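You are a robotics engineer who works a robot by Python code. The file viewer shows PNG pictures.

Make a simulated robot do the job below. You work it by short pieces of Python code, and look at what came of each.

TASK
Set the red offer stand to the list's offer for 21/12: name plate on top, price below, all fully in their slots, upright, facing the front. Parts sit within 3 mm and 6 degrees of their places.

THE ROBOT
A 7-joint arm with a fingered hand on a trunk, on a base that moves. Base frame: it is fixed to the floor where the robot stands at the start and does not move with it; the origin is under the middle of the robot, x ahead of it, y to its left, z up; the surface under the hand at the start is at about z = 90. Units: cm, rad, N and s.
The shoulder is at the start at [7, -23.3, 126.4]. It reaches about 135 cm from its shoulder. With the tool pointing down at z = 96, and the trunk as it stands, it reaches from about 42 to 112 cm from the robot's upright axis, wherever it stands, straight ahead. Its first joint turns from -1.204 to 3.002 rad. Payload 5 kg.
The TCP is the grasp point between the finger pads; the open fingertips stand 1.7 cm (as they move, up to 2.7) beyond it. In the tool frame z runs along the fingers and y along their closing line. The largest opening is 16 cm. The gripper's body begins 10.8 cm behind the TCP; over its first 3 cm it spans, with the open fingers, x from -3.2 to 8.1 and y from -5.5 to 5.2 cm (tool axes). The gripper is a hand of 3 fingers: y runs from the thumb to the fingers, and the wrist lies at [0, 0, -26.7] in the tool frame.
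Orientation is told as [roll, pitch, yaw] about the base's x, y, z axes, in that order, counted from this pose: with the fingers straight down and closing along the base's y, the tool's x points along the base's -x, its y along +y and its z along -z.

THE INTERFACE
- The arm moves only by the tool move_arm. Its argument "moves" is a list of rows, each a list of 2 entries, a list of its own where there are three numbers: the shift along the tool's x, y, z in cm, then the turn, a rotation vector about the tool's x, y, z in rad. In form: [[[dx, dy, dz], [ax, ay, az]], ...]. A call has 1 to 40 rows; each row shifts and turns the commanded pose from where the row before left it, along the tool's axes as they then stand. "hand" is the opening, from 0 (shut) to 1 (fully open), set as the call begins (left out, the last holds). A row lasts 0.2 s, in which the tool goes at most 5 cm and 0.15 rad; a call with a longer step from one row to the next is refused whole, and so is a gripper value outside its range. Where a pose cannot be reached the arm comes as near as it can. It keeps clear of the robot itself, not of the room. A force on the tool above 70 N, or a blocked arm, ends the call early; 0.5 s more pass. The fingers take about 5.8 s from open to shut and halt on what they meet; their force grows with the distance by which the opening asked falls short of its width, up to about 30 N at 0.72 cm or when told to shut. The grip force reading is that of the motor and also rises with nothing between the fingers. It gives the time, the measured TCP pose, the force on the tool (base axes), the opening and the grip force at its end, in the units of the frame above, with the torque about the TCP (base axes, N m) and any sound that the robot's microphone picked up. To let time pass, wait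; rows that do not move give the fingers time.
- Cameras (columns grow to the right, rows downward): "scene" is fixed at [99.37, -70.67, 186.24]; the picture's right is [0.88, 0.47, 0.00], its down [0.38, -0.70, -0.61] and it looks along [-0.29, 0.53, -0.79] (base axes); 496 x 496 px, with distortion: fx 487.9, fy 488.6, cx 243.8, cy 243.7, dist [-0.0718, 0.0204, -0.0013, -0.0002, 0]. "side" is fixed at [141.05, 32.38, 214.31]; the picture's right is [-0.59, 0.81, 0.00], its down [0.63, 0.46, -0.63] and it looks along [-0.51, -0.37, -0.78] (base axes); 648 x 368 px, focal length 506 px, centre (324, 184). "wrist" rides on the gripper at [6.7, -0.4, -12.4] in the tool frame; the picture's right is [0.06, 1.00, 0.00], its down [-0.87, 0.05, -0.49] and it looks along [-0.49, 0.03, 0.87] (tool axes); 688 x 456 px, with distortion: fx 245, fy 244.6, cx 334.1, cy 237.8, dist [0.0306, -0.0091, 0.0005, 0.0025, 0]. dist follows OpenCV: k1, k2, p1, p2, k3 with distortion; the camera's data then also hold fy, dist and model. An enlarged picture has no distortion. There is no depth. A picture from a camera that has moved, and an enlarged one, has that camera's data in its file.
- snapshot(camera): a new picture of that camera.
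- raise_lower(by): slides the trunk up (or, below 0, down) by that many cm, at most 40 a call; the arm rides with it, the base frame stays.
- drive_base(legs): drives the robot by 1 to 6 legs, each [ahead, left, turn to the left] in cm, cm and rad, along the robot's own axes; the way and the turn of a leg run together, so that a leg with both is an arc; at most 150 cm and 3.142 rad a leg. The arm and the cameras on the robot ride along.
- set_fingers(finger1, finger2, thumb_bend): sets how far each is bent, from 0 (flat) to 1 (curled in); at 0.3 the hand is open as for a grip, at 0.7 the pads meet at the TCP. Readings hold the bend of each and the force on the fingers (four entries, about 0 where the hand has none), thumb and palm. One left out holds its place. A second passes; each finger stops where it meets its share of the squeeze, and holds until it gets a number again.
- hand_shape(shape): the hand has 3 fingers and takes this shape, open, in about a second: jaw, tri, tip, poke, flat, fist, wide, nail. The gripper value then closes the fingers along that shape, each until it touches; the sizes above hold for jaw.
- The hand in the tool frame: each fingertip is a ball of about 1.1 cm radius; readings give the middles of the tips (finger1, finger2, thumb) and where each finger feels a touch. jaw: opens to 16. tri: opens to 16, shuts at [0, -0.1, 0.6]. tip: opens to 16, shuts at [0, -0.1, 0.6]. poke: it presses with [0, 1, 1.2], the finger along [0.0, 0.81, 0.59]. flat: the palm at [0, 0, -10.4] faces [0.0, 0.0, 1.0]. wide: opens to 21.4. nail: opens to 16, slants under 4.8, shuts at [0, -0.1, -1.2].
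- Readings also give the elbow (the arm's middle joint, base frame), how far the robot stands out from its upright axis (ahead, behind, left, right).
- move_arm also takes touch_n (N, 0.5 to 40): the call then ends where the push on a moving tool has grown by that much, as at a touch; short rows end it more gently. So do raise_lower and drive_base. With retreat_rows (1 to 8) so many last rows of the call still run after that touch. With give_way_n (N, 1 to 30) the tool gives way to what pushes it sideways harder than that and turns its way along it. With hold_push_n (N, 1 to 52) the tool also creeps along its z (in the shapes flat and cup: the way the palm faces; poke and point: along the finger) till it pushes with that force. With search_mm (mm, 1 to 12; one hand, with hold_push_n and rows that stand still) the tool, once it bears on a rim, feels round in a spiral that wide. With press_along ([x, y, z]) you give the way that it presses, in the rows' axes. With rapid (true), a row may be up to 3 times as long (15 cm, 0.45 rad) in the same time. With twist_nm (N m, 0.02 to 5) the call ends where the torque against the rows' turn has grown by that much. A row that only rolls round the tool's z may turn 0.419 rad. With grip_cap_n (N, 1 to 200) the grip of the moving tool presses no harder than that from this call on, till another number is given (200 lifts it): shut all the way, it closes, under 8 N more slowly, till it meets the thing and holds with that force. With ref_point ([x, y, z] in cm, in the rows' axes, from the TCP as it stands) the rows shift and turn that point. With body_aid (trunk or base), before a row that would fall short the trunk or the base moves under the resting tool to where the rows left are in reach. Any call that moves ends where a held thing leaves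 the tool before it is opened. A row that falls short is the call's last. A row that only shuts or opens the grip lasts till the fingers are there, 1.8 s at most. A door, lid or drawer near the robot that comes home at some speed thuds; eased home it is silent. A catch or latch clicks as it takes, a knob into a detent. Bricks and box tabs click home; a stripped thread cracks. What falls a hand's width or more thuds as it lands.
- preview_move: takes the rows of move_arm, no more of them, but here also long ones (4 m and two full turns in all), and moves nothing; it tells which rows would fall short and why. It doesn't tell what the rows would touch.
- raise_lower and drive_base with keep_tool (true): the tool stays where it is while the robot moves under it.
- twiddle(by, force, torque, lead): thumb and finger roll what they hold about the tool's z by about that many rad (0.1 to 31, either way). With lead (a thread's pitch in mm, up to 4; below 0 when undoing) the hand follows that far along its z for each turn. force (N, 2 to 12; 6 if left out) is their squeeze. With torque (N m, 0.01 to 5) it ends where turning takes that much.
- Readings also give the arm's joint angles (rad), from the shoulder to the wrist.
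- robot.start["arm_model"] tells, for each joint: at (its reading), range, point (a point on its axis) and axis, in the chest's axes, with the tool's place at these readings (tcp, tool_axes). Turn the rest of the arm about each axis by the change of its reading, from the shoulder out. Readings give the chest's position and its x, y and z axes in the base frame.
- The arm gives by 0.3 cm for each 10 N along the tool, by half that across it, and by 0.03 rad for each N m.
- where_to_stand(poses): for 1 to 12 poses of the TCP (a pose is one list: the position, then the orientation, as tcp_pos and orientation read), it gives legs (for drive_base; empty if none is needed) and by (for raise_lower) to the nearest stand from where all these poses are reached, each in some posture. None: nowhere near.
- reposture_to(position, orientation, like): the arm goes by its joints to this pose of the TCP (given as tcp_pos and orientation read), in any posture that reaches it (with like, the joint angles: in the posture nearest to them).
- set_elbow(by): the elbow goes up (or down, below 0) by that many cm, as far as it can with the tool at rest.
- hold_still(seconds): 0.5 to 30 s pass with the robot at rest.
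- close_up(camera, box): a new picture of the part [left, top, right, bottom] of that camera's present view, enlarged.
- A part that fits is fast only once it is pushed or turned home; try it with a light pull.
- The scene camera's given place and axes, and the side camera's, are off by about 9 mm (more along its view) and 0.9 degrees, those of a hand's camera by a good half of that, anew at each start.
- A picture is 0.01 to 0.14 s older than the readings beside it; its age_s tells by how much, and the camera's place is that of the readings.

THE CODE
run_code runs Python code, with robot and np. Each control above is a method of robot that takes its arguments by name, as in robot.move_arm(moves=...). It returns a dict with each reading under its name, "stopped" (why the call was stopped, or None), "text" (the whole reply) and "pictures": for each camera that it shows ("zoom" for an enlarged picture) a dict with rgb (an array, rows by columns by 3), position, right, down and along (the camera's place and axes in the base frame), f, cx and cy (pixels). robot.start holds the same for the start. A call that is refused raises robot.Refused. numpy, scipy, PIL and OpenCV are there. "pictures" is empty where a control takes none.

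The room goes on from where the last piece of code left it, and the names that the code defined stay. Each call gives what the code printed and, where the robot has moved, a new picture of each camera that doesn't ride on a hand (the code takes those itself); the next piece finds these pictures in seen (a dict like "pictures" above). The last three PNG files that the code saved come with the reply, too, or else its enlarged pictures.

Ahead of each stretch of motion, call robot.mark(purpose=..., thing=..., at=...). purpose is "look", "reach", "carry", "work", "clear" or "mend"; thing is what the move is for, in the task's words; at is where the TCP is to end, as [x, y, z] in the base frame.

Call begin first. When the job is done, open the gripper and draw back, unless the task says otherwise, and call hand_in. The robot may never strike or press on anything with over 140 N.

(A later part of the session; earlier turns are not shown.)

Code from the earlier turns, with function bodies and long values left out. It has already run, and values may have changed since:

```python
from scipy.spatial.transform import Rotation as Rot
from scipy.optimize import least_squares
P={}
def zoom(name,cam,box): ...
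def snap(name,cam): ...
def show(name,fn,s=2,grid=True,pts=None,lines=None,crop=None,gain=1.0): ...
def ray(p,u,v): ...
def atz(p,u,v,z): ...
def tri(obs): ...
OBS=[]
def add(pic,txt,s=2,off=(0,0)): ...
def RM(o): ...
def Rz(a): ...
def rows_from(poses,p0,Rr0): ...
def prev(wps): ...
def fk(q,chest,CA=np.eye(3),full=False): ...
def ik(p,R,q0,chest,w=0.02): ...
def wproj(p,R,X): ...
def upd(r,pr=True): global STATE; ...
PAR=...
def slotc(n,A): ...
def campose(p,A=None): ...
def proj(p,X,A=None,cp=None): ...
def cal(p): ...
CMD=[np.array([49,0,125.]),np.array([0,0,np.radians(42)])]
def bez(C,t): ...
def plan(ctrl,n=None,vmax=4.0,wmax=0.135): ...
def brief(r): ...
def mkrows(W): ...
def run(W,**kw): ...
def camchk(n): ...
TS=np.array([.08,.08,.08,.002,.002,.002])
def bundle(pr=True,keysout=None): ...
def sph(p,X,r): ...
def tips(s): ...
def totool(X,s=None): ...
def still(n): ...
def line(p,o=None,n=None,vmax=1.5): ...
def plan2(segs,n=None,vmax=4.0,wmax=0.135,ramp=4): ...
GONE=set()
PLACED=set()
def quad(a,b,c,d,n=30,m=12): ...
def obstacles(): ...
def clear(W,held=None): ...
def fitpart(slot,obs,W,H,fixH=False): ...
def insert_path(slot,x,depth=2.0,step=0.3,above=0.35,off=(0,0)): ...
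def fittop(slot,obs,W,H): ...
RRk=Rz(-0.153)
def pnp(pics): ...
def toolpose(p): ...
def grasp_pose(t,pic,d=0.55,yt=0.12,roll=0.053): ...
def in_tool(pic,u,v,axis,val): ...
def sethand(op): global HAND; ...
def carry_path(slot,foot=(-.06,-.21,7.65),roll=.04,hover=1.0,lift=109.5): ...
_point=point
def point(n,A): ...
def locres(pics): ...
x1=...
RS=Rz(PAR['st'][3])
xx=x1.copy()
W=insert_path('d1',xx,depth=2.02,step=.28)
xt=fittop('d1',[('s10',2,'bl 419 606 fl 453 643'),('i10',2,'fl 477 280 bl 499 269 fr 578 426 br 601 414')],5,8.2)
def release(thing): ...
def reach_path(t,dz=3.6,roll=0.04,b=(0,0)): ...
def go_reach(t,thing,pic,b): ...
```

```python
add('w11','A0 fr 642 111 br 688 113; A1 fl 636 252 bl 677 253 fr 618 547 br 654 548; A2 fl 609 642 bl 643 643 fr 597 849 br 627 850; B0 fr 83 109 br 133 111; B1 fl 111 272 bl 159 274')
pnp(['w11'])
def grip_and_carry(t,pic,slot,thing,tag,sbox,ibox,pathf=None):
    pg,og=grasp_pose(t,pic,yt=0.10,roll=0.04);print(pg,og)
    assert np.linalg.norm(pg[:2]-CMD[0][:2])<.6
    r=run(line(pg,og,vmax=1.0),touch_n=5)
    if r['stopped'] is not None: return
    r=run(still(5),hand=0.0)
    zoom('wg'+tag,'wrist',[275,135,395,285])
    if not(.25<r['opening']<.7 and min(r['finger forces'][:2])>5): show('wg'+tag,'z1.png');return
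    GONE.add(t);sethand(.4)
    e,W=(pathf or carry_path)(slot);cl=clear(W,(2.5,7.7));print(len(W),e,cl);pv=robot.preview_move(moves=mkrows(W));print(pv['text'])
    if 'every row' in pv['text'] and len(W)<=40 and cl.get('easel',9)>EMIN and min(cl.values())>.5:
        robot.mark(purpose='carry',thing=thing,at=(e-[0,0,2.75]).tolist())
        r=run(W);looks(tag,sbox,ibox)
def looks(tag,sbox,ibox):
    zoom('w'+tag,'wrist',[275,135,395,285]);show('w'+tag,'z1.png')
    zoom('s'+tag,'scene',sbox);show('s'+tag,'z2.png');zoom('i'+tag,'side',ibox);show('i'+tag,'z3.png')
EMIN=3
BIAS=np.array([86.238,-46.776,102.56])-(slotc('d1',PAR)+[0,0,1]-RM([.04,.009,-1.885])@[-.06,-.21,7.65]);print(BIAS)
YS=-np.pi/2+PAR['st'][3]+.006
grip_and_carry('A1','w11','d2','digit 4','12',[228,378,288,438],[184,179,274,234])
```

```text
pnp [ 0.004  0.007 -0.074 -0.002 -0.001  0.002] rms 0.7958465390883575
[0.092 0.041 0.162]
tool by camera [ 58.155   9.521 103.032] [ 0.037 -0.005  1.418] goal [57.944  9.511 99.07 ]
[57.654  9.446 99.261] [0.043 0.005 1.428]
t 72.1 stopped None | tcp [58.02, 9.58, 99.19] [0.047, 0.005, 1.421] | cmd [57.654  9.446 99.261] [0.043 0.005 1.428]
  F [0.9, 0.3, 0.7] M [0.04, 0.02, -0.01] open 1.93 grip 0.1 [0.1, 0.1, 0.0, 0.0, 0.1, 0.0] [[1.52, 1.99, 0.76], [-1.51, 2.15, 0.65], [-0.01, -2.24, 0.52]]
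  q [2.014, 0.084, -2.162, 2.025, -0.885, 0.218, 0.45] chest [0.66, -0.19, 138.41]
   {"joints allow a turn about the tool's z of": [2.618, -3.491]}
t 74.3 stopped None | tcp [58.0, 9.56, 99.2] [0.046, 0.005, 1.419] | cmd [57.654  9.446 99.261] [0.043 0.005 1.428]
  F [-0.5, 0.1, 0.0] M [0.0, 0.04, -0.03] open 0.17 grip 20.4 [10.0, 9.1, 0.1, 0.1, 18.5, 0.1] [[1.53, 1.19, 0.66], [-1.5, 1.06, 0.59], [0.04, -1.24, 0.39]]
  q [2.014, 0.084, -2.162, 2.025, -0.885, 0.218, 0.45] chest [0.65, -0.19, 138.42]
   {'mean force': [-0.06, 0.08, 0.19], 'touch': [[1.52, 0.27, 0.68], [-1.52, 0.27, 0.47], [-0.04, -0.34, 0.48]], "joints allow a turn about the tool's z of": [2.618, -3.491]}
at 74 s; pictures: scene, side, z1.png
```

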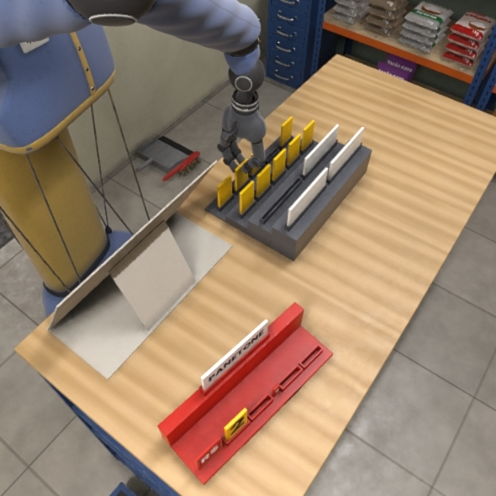

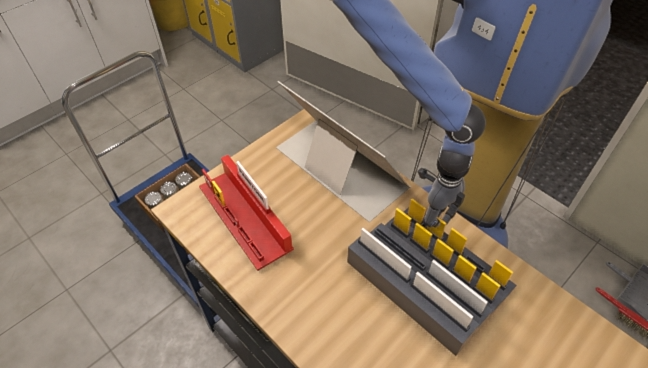

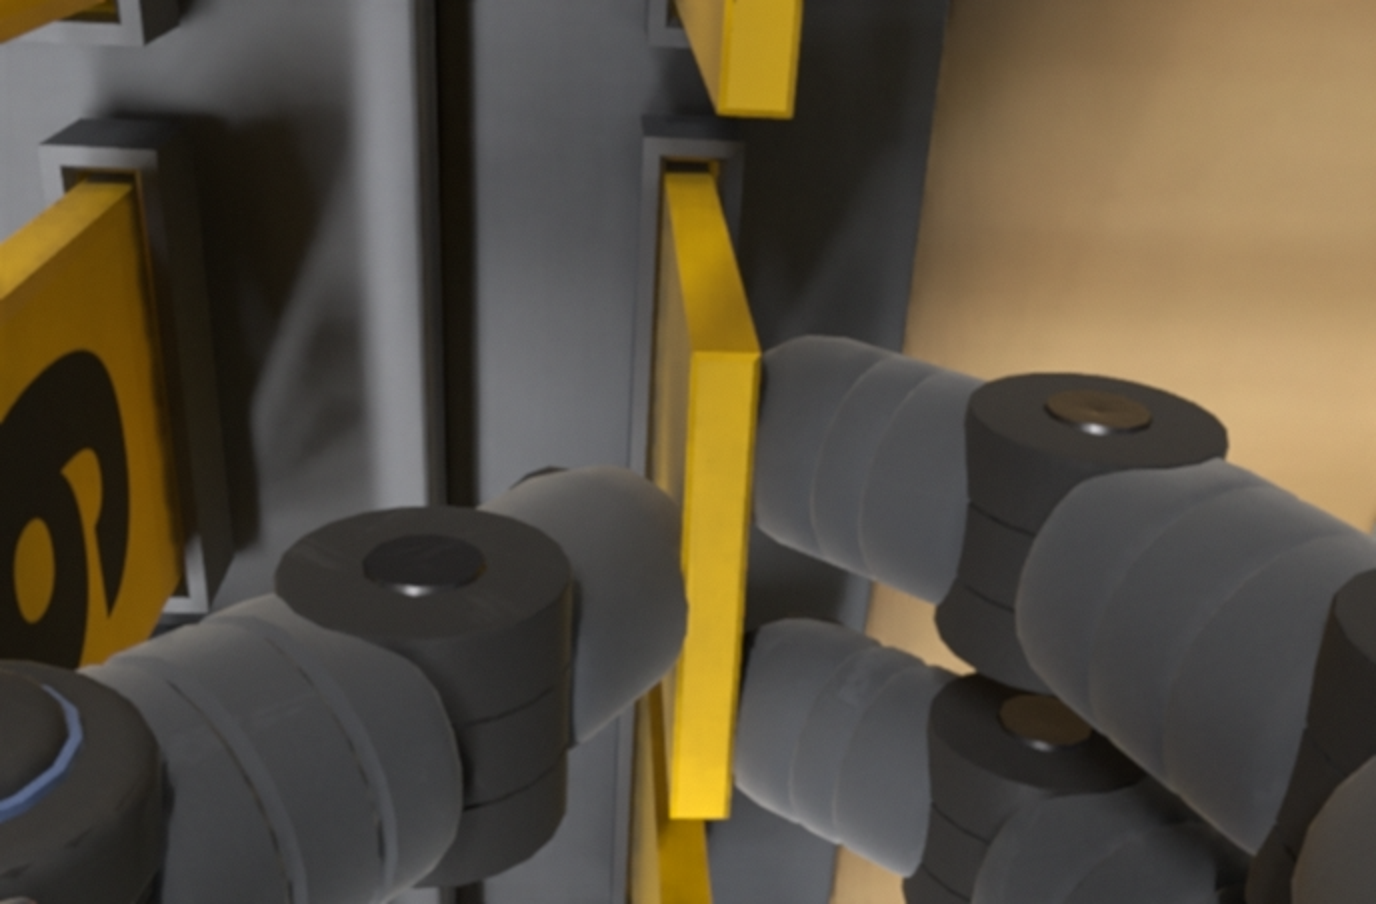

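```python
def held_foot(pic,nb,nf,fb,ff,lb,lf):
    p=P[pic];tp,tR=toolpose(p)
    def f(x):
        R=Rot.from_rotvec(x[3:6]);T=lambda q:tp+tR@(x[:3]+R.apply(q))
        pts=[(2.5,-.3,0),(2.5,.3,0),(-2.5,-.3,0),(-2.5,.3,0),(2.5,-.3,x[6]),(2.5,.3,x[6])]
        return np.r_[np.concatenate([proj(p,T(q))-np.array(uv)/2 for q,uv in zip(pts,[nb,nf,fb,ff,lb,lf])]),x[4]/.005,(x[6]-7.8)/.5]
    x=least_squares(f,[0,0,-.5,0,0,0,8]).x;foot=x[:3]+Rot.from_rotvec(x[3:6]).apply([0,0,8.2]);print('top',x[:3],'rot',x[3:6],'foot',foot);return foot
f9=held_foot('w9',(707,379),(778,381),(676,839),(735,841),(669,172),(714,173))
f12=held_foot('wg12',(692,350),(761,352),(669,818),(729,820),(664,172),(711,173))
def do_carry(t,slot,thing,tag,sbox,ibox,foot,pathf=None):
    GONE.add(t);sethand(.4)
    e,W=(pathf or carry_path)(slot,foot=np.array([-.06,-.21,7.65])+foot-f9);cl=clear(W,(2.5,7.7));print(len(W),e,cl);pv=robot.preview_move(moves=mkrows(W));print(pv['text'])
    if 'every row' in pv['text'] and len(W)<=40 and cl.get('easel',9)>EMIN and min(cl.values())>.45:
        robot.mark(purpose='carry',thing=thing,at=(e-[0,0,2.75]).tolist())
        r=run(W);looks(tag,sbox,ibox)
do_carry('A1','d2','digit 4','12',[228,378,288,438],[184,179,274,234],f12)
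```

```text
top [ 0.009  0.136 -0.609] rot [0.048 0.    0.003] foot [ 0.012 -0.255  7.582]
top [ 0.231  0.02  -0.541] rot [ 0.042 -0.004 -0.012] foot [ 0.201 -0.326  7.651]
33 [ 88.227 -40.941 102.632] {'A0': 1.3, 'A2': 1.5, 'B1': 1.8, 'in d1': 0.6, 'in N': 1.9}
every row is in reach
fingertips at the last pose, as now bent (base frame): [[89.7, -39.9, 102.0], [88.7, -42.7, 102.0], [87.0, -40.6, 102.1]]
t 81.8 stopped None | tcp [88.21, -40.85, 102.44] [0.044, -0.002, -1.894] | cmd [ 88.227 -40.941 102.632] [ 0.04   0.    -1.888]
  F [-0.5, -0.7, -0.4] M [-0.05, -0.01, 0.0] open 0.17 grip 20.1 [9.6, 9.1, 0.0, 0.1, 18.7, 0.1] [[1.56, 0.98, 0.62], [-1.5, 1.06, 0.59], [0.04, -1.24, 0.39]]
  q [1.899, 0.733, -2.143, 1.461, -1.227, 0.232, 2.602] chest [0.67, -0.65, 138.41]
   {'touch': [[1.47, 0.29, 0.58], [-1.48, 0.25, 0.55], [0.0, -0.34, 0.51]], "joints allow a turn about the tool's z of": [0.524, -5.76]}
at 82 s; pictures: scene, side, z1.png, z2.png, z3.png
```

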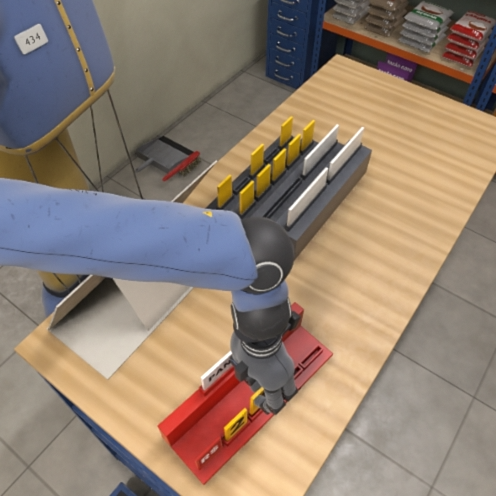

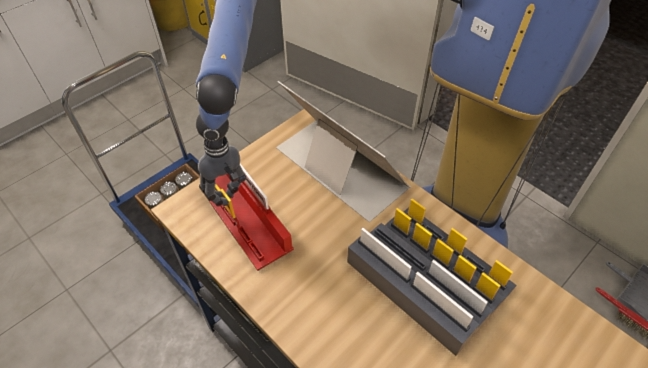

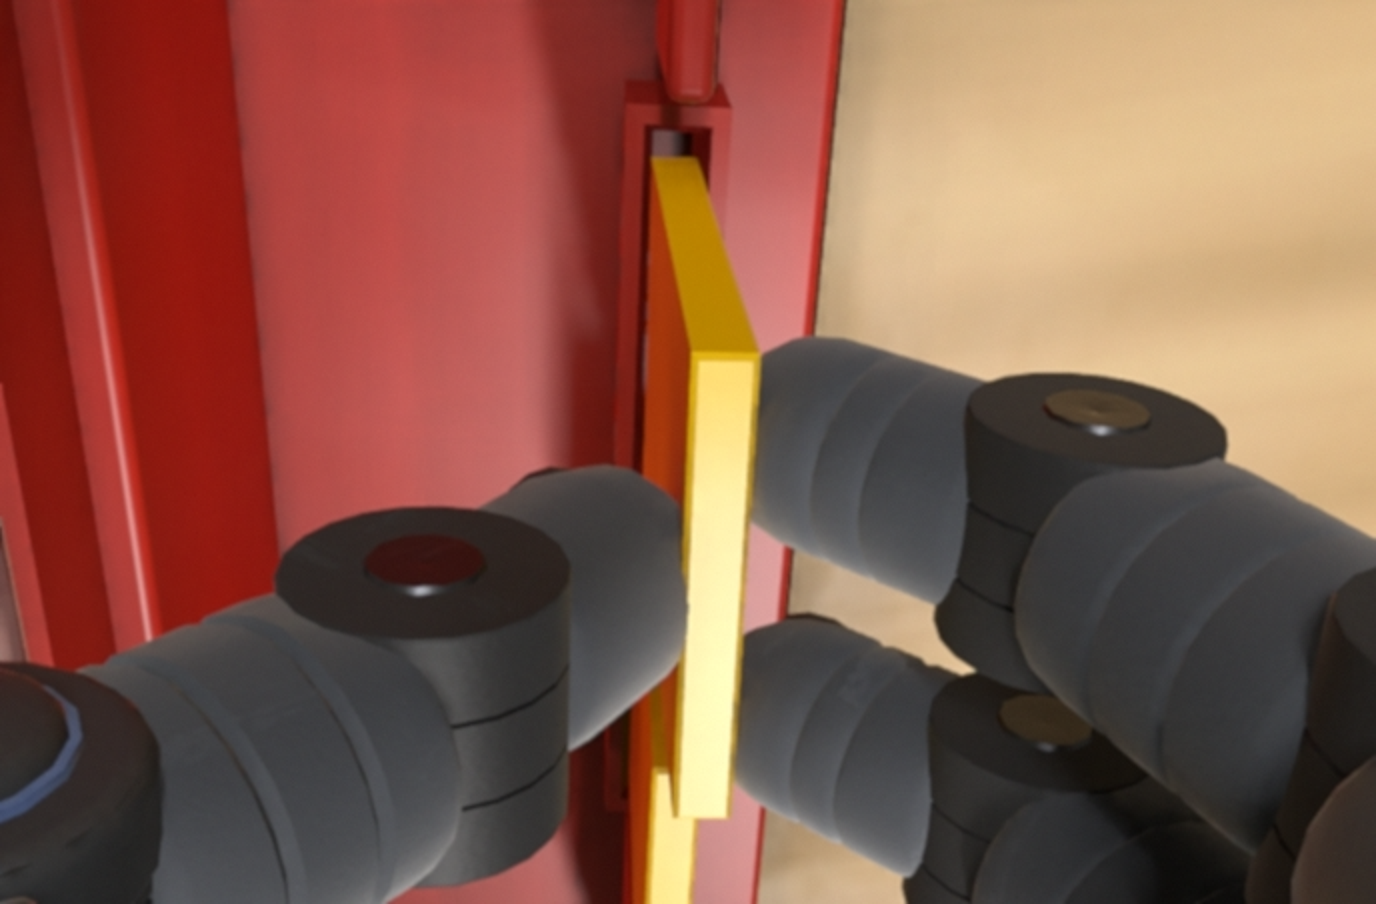

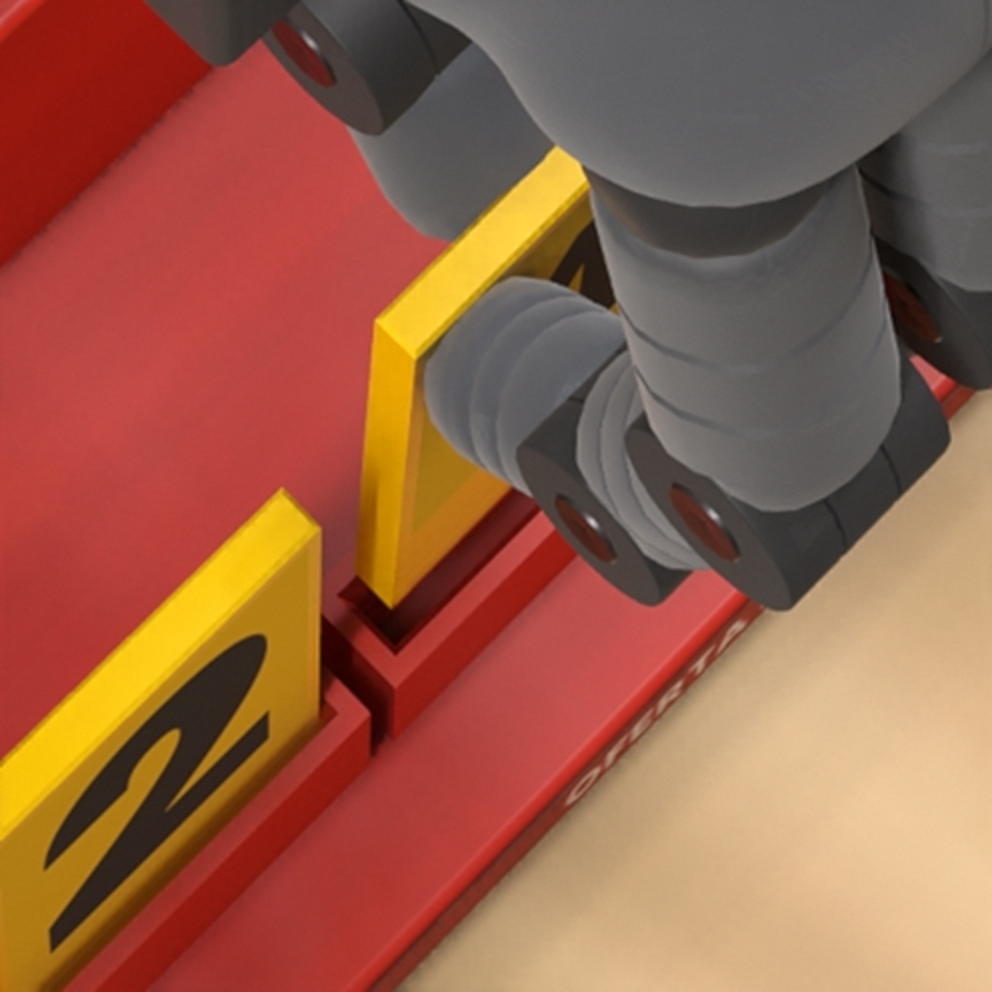

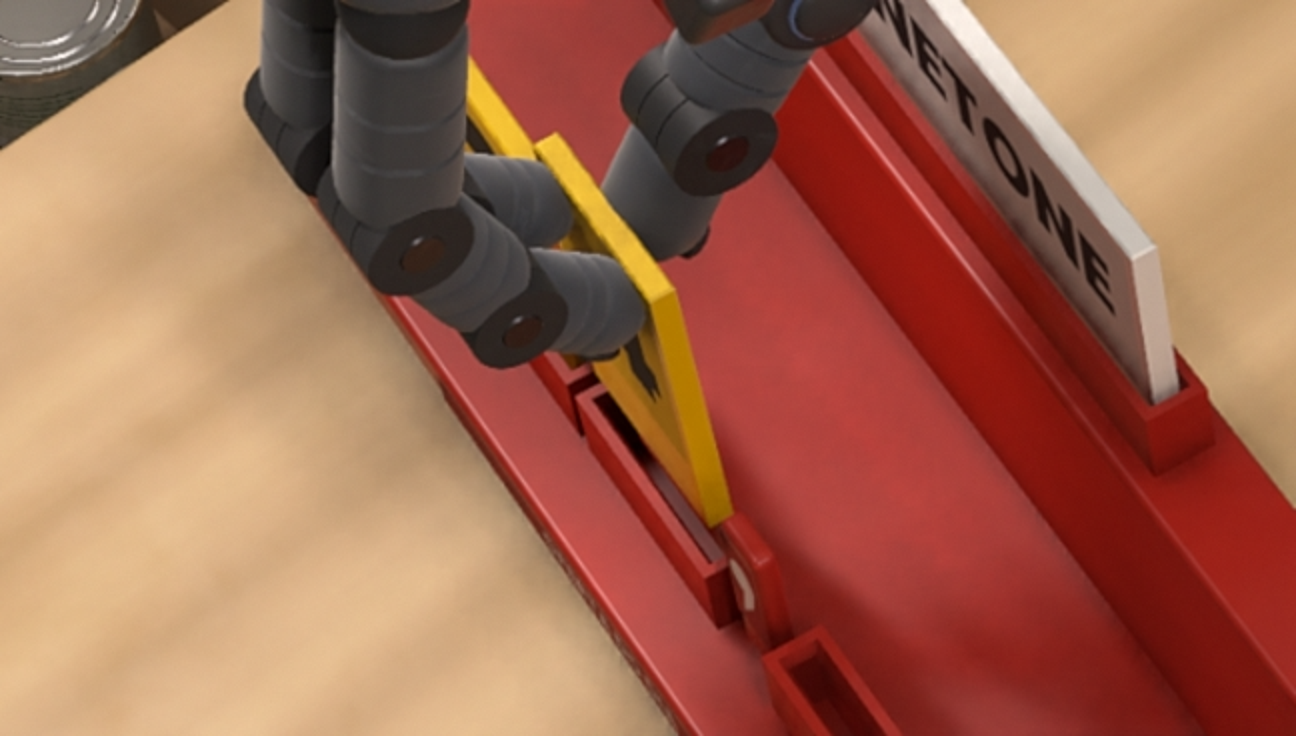

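```python
def fitpart2(slot,obs,W=5,H=8.2):
    c=slotc(slot,PAR);O=[];pics=[o[0] for o in obs]
    for pic,s,txt in obs:
        t=txt.split()
        for i in range(0,len(t),3): O.append((pic,t[i],float(t[i+1])/s,float(t[i+2])/s))
    k='t_%.1f'%P[pics[0]]['state']['time'];ref=[o for o in OBS if o[0] in pics]
    def pt(x,k): return c+RS@(x[:3]+Rot.from_rotvec(x[3:6]).apply([.3 if k[0]=='f' else -.3,W/2 if k[1]=='r' else -W/2,0 if k[-1]=='0' else H]))
    def f(x):
        A=dict(PAR);A[k]=x[6:12];sh={pics[0]:0,pics[1]:x[12:14],pics[2]:x[14:16]}
        return np.r_[np.concatenate([proj(P[o[0]],pt(x,o[1]),A)+sh[o[0]]-o[2:4] for o in O]+[proj(P[o[0]],point(o[1],PAR),A)+sh[o[0]]-o[2:4] for o in ref])/.6,x[6:12]/TS,x[12:]/.5]
    s=least_squares(f,np.r_[0,0,1,np.zeros(13)]);x=s.x;PAR[k]=x[6:12].copy();res=s.fun[:-10]*.6
    print('foot (front,along,up)',x[:3],'rot deg',np.degrees(x[3:6]),'max res',np.abs(res).max().round(1),'sd',np.sqrt(np.diag(np.linalg.inv(s.jac.T@s.jac)))[:6],'cam',x[6:])
    return x[:6],np.abs(res).max()
def do_insert(slot,x,thing,tag,sbox,ibox):
    xx=x.copy();xx[4]=max(0,xx[4]-.012)
    W=insert_path(slot,xx,depth=2.05,step=.28);print(W[[3,-1]])
    robot.mark(purpose='work',thing=thing,at=W[-1,:3].tolist())
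    r=run(W,touch_n=12);looks(tag,sbox,ibox);return r
add('w12','d2 br 625 103 fr 731 106 brm 646 125 frm 712 128')
add('s12','d2 fl 396 685 blm 338 594 flm 397 654; d1 fr 371 711');add('i12','d2 fl 574 398 fr 704 575 fr0 718 630 flm 590 399; d3 fl 762 656 bl 825 624; N fr 1143 424 br 1208 389')
x2,e=fitpart2('d2',[('w12',2,'br 691 351 fr 761 352 bl 671 817 fl 730 819 br0 652 156 fr0 697 157'),('s12',2,'bl 374 320 fl 415 360 fl0 392 610 bl0 356 572'),('i12',2,'fl 534 144 bl 557 132 fr 651 301 br 675 289 fr0 709 528 br0 734 515')])
if e<2 and np.abs(x2[:2]).max()<.4: r=do_insert('d2',x2,'digit 4','13',[228,378,288,438],[184,179,274,234])
```

```text
foot (front,along,up) [-0.045 -0.066  0.91 ] rot deg [-0.752  0.579  0.671] max res 1.9 sd [0.008 0.009 0.017 0.001 0.001 0.002] cam [-0.024  0.058  0.056  0.001  0.002  0.001  0.205 -0.583 -0.155 -0.055]
[[ 88.259 -40.99  102.072   0.04    0.013  -1.9  ]
 [ 88.259 -40.99   99.672   0.04    0.013  -1.9  ]]
t 85.0 stopped None | tcp [88.13, -41.1, 99.64] [0.043, 0.012, -1.901] | cmd [ 88.259 -40.99   99.672] [ 0.04   0.013 -1.9  ]
  F [-0.1, 0.8, 1.6] M [-0.05, 0.01, -0.02] open 0.17 grip 20.1 [9.6, 9.1, 0.1, 0.0, 18.8, 0.1] [[1.56, 0.98, 0.62], [-1.5, 1.06, 0.59], [0.04, -1.24, 0.39]]
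  q [1.857, 0.744, -2.133, 1.454, -1.197, 0.213, 2.606] chest [0.65, -0.64, 138.42]
   {'touch': [[1.48, 0.31, 0.56], [-1.54, 0.23, 0.55], [-0.02, -0.3, 0.43]], "joints allow a turn about the tool's z of": [0.349, -5.76]}
at 85 s; pictures: scene, side, z1.png, z2.png, z3.png
```

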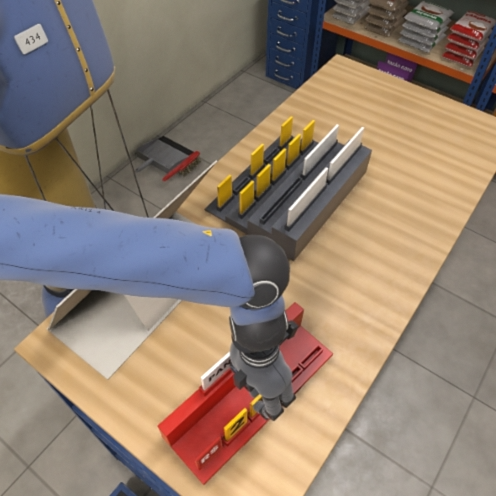

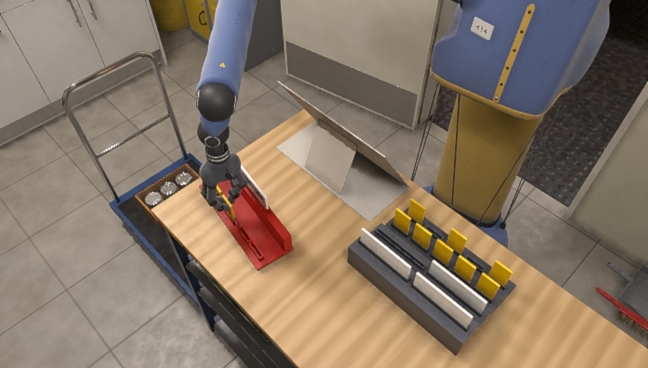

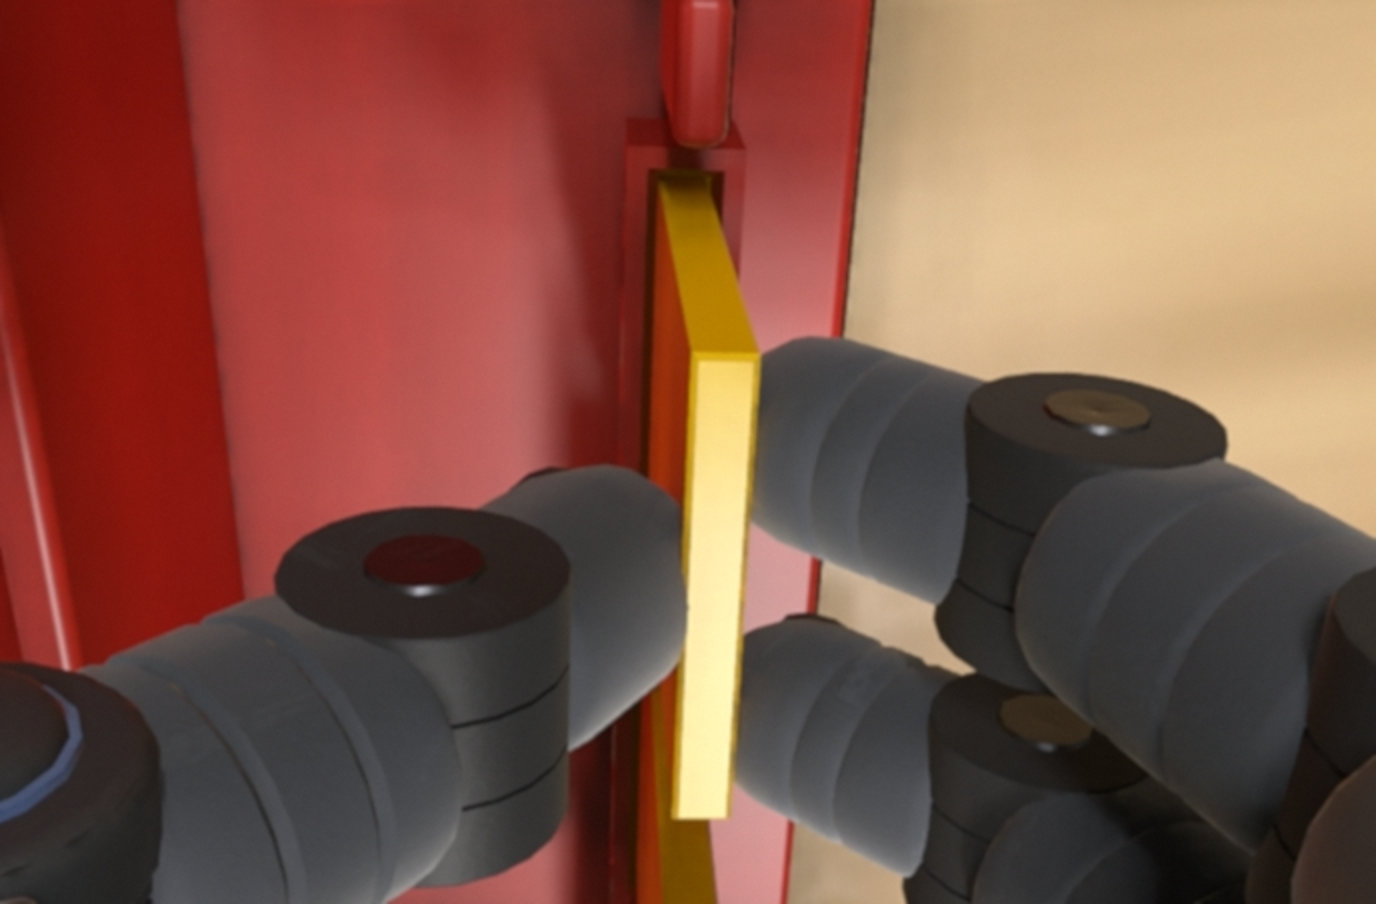

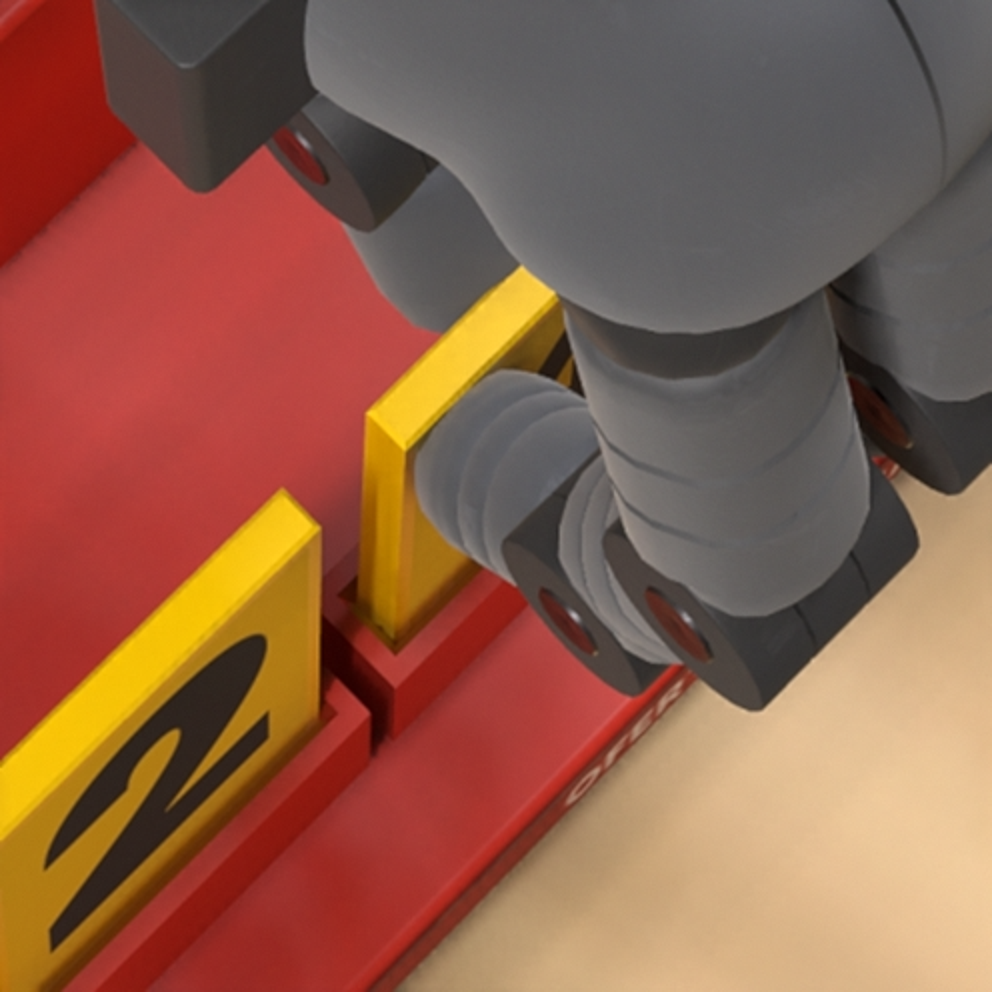

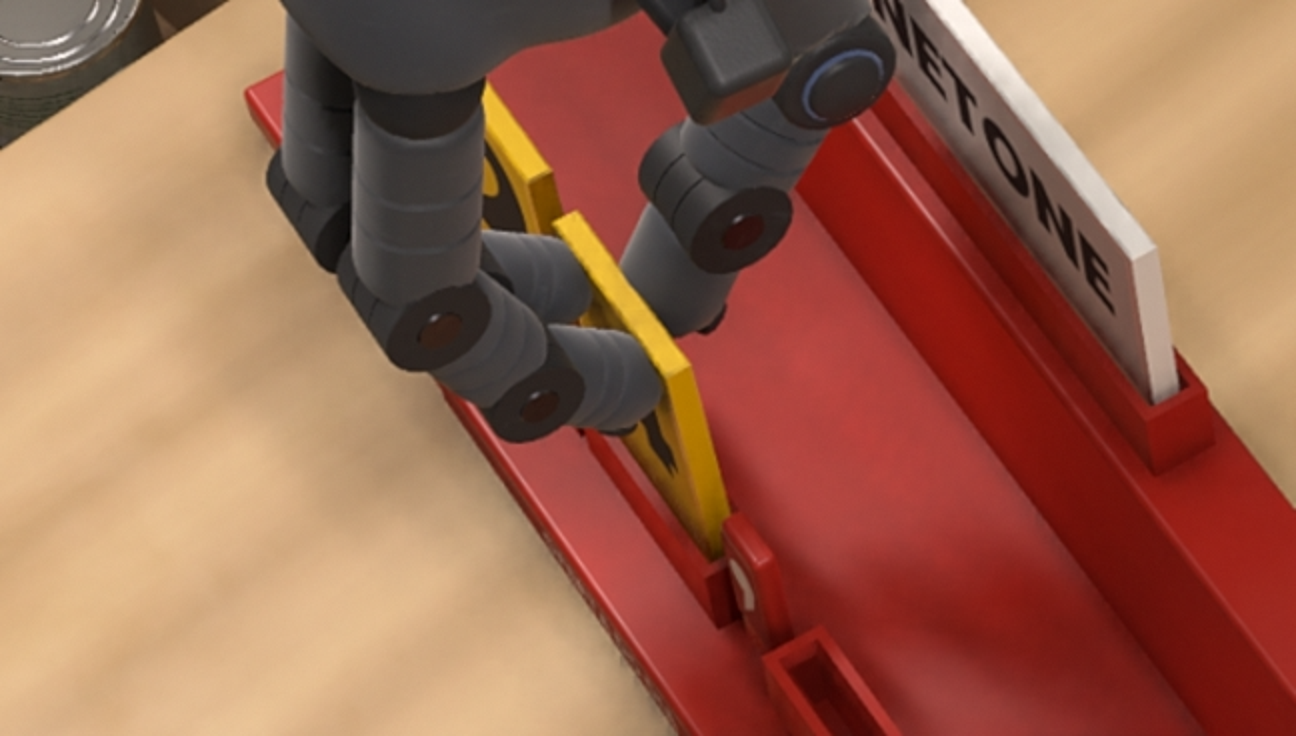

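```python
xt=fittop('d2',[('s13',2,'bl 365 412 fl 405 451'),('i13',2,'fl 553 222 bl 577 210 fr 667 378 br 691 365')],5,8.2)
fittop('d1',[('s13',2,'br 281 487 fr 322 529'),('i13',2,'fr 528 182 br 552 170')],5,8.2)
if xt[2]<6.55:
    r=release('digit 4');PLACED.add('d2')
    if r['stopped'] is None:
        go_reach('B3','digit 7','w14',(-.15,-.05))
        zoom('s14','scene',[180,315,330,475]);show('s14','z2.png');zoom('i14','side',[175,155,300,230]);show('i14','z3.png')
```

```text
d2 top middle [ 0.048 -0.032  6.42 ] depth 1.78 tilt,yaw deg [-0.145  0.095] res [ 0.3  0.  -0.1  0.2 -0.   0.1  0.6 -0.4 -0.4  0.1  0.4 -0.1 -0.1  0.1]
d1 top middle [0.011 0.016 6.462] depth 1.74 tilt,yaw deg [ 0.    -0.003] res [ 0.4  0.5 -0.6 -0.6 -0.4  0.3  0.1 -0.1  0.  -0. ]
t 87.1 stopped None | tcp [89.22, -41.45, 107.48] [-0.002, 0.016, -1.902] | cmd [ 89.399 -41.365 107.472] [ 0.     0.013 -1.9  ]
  F [0.2, 0.5, 0.3] M [-0.01, 0.0, -0.01] open 1.28 grip 0.1 [0.0, 0.1, 0.0, 0.1, 0.0, 0.0] [[1.54, 1.82, 0.67], [-1.5, 1.69, 0.57], [-0.03, -1.87, 0.48]]
  q [1.943, 0.71, -2.135, 1.382, -1.299, 0.335, 2.543] chest [0.77, -0.57, 138.32]
   {"joints allow a turn about the tool's z of": [0.524, -5.585]}
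29 {'B2': 3.4, 'B3': 2.2, 'B4': 3.5, 'C1': 3.7}
every row is in reach
fingertips at the last pose, as now bent (base frame): [[64.9, 21.2, 104.4], [65.4, 24.1, 104.5], [68.8, 22.1, 104.5]]
t 93.1 stopped None | tcp [66.81, 22.48, 105.1] [0.042, -0.003, 1.418] | cmd [ 66.631  22.233 105.217] [0.04  0.    1.423]
  F [0.3, 0.1, 0.2] M [-0.01, 0.03, -0.04] open 2.02 grip 0.0 [0.1, 0.1, 0.0, 0.1, 0.0, 0.0] [[1.49, 1.99, 0.62], [-1.56, 1.98, 0.61], [0.01, -2.3, 0.42]]
  q [2.08, -0.113, -2.155, 1.682, -0.86, 0.469, 0.387] chest [0.74, -0.02, 138.22]
   {"joints allow a turn about the tool's z of": [2.793, -2.094]}
at 93 s; pictures: scene, side, z1.png, z2.png, z3.png
```

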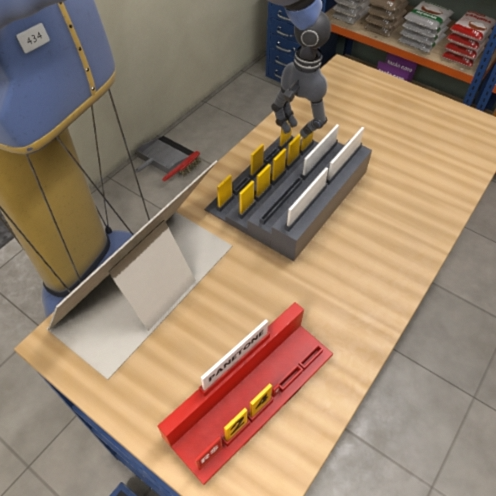

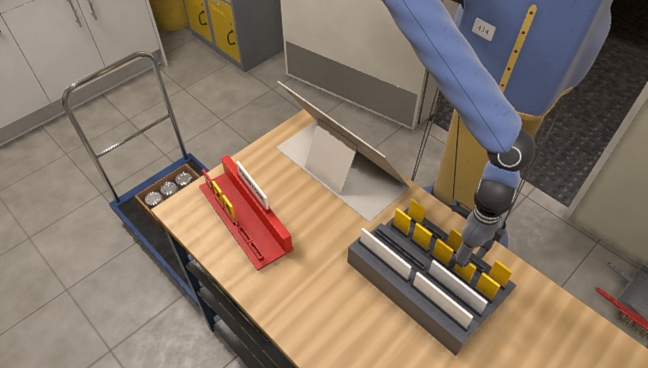

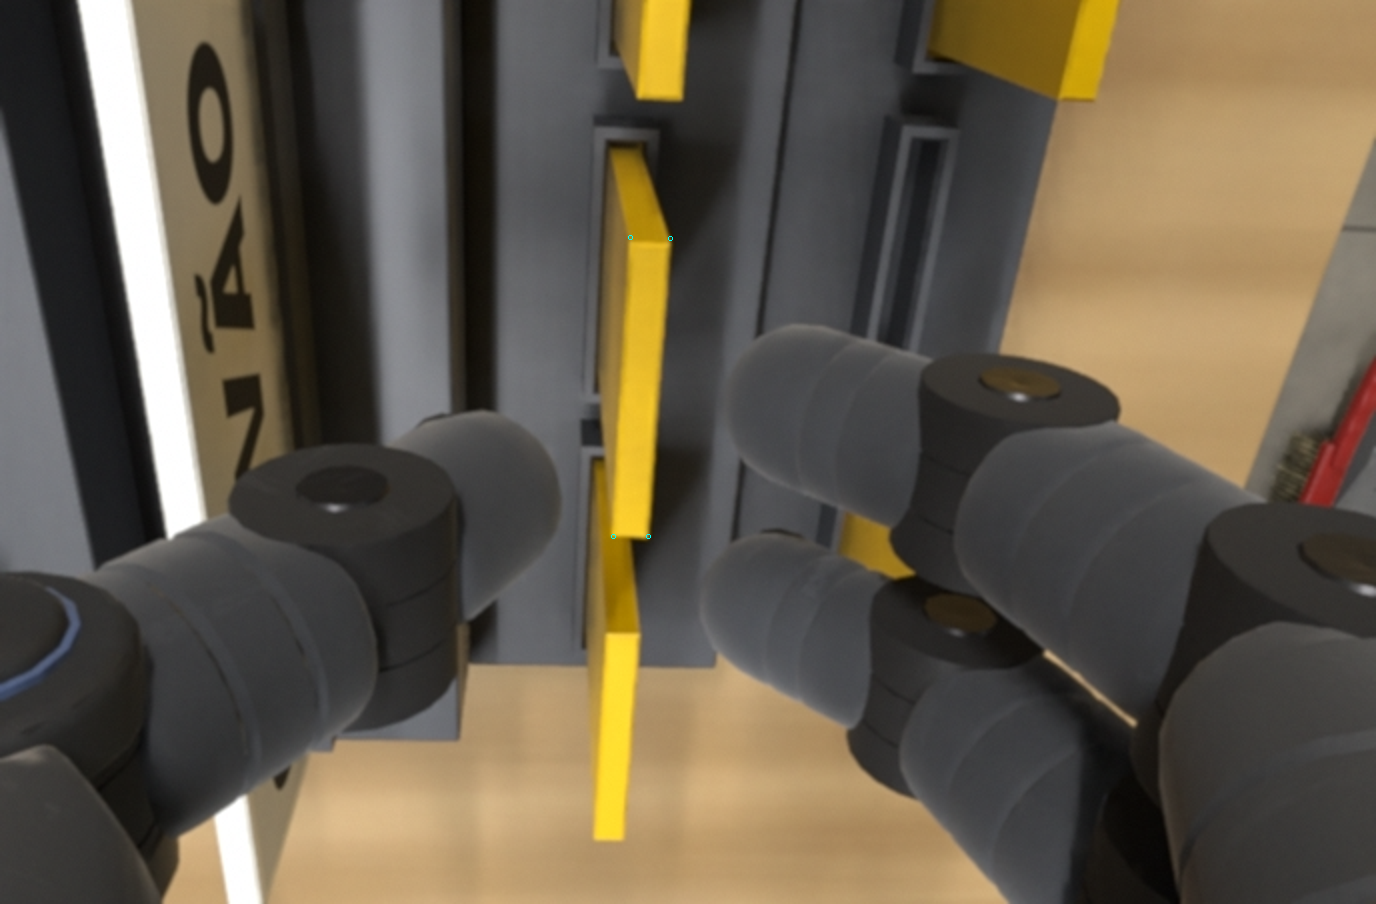

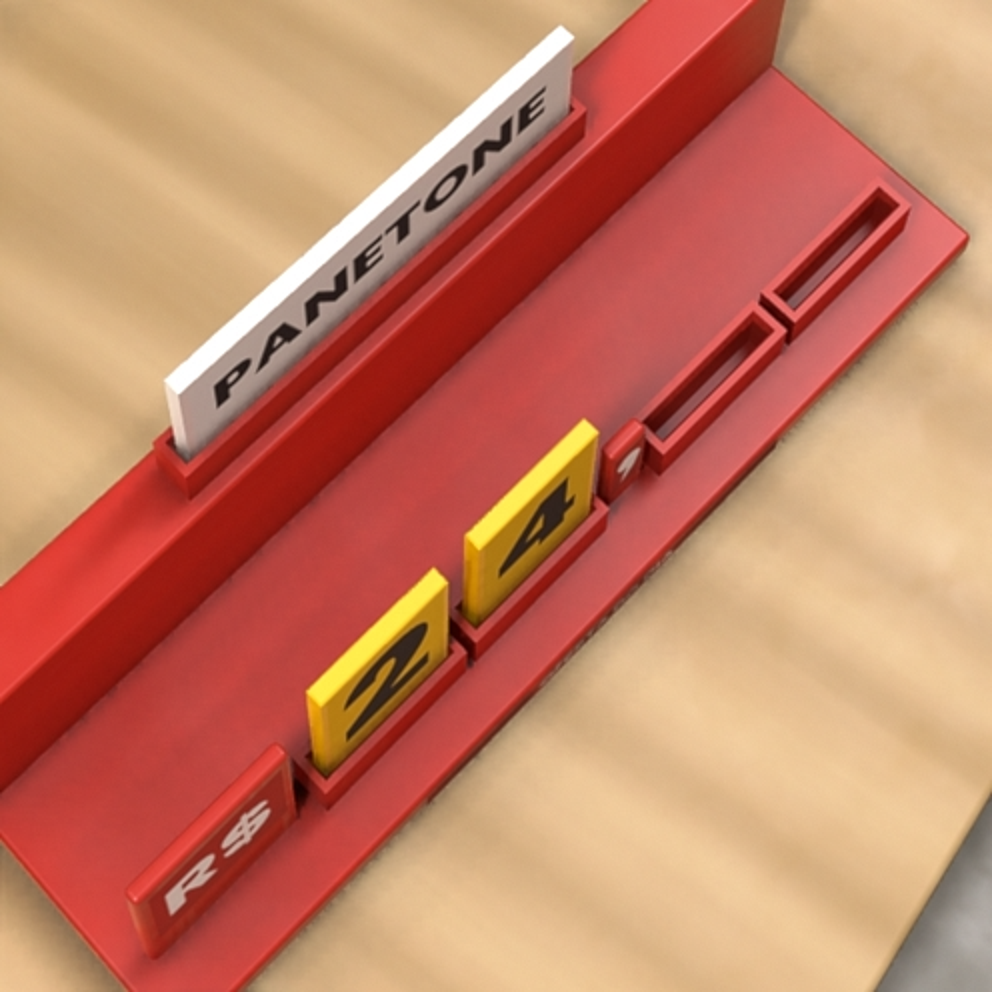

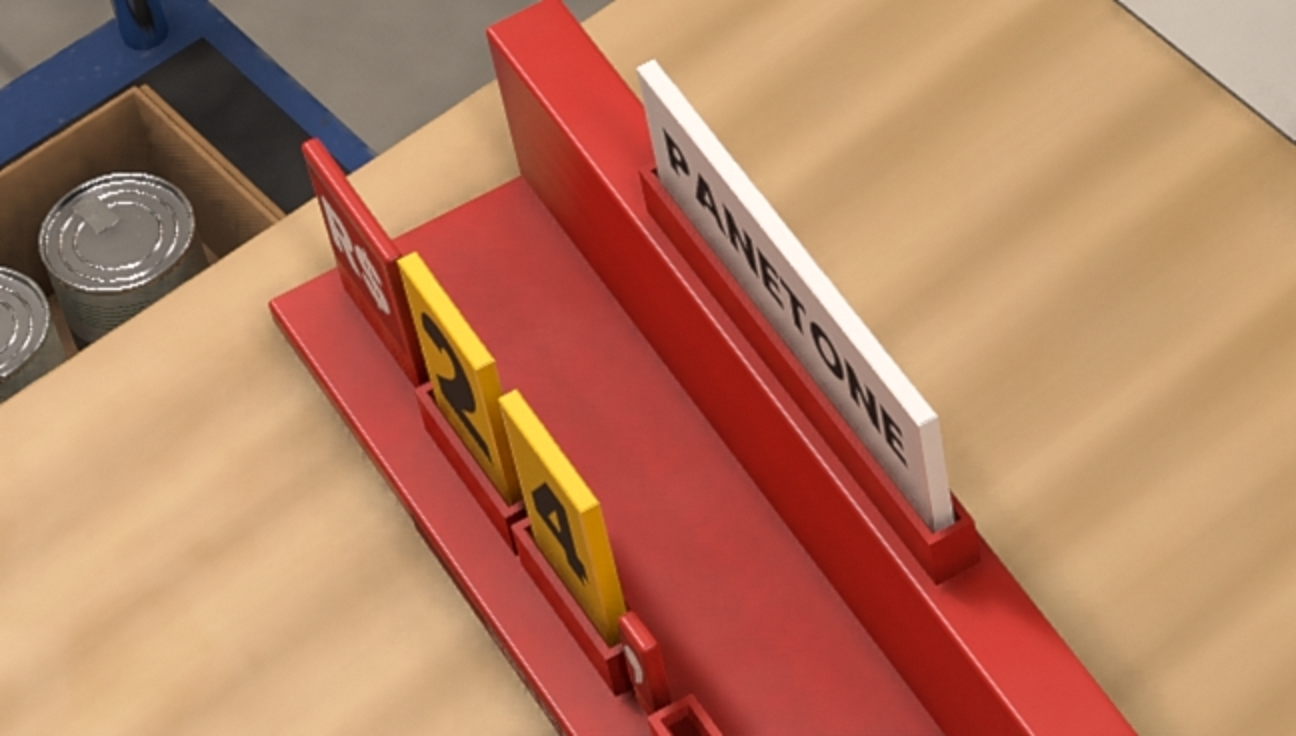

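```python
add('w14','B2 fr 638 99 br 683 101; B3 fl 631 240 bl 671 241 fr 613 537 br 649 538; B4 fl 607 631 bl 640 632 fr 594 839 br 624 840; A2 fr 1059 98 br 1095 100')
pnp(['w14'])
def do_grip(t,pic,tag):
    pg,og=grasp_pose(t,pic,yt=0.08,roll=0.04);og[1]=0;print(pg,og)
    assert np.linalg.norm(pg[:2]-CMD[0][:2])<.6
    r=run(line(pg,og,vmax=1.0),touch_n=5)
    if r['stopped'] is None: r=run(still(5),hand=0.0)
    zoom('wg'+tag,'wrist',[275,135,395,285]);show('wg'+tag,'z1.png')
do_grip('B3','w14','15')
```

```text
pnp [-0.042  0.01  -0.242  0.     0.002  0.001] rms 0.5874078799129394
tool by camera [ 66.966  22.442 105.165] [ 0.044 -0.004  1.418] goal [ 66.739  22.289 101.064]
[ 66.404  22.08  101.115] [0.036 0.    1.423]
t 95.4 stopped None | tcp [66.7, 22.29, 100.99] [0.038, 0.004, 1.418] | cmd [ 66.404  22.08  101.115] [0.036 0.    1.423]
  F [-1.0, -0.2, -0.1] M [0.0, 0.0, 0.01] open 2.02 grip 0.0 [0.0, 0.0, 0.0, 0.1, 0.1, 0.0] [[1.49, 1.99, 0.62], [-1.56, 1.98, 0.61], [0.01, -2.3, 0.42]]
  q [2.032, -0.131, -2.187, 1.679, -0.843, 0.421, 0.394] chest [0.68, -0.15, 138.44]
   {"joints allow a turn about the tool's z of": [2.793, -1.92]}
t 98.3 stopped None | tcp [66.65, 22.15, 100.96] [0.038, 0.004, 1.418] | cmd [ 66.404  22.08  101.115] [0.036 0.    1.423]
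  F [0.1, -0.4, 2.0] M [0.01, -0.03, 0.0] open 0.28 grip 20.3 [8.2, 9.4, 0.1, 0.1, 17.6, 0.0] [[1.47, 1.14, 0.62], [-1.45, 1.12, 0.61], [-0.02, -1.13, 0.43]]
  q [2.032, -0.129, -2.187, 1.681, -0.841, 0.419, 0.394] chest [0.66, -0.15, 138.44]
   {'mean force': [-0.01, 0.12, 0.12], 'touch': [[1.53, 0.42, 0.58], [-1.53, 0.29, 0.62], [-0.06, -0.22, 0.51]], "joints allow a turn about the tool's z of": [2.793, -1.92]}
at 98 s; pictures: scene, side, z1.png
```

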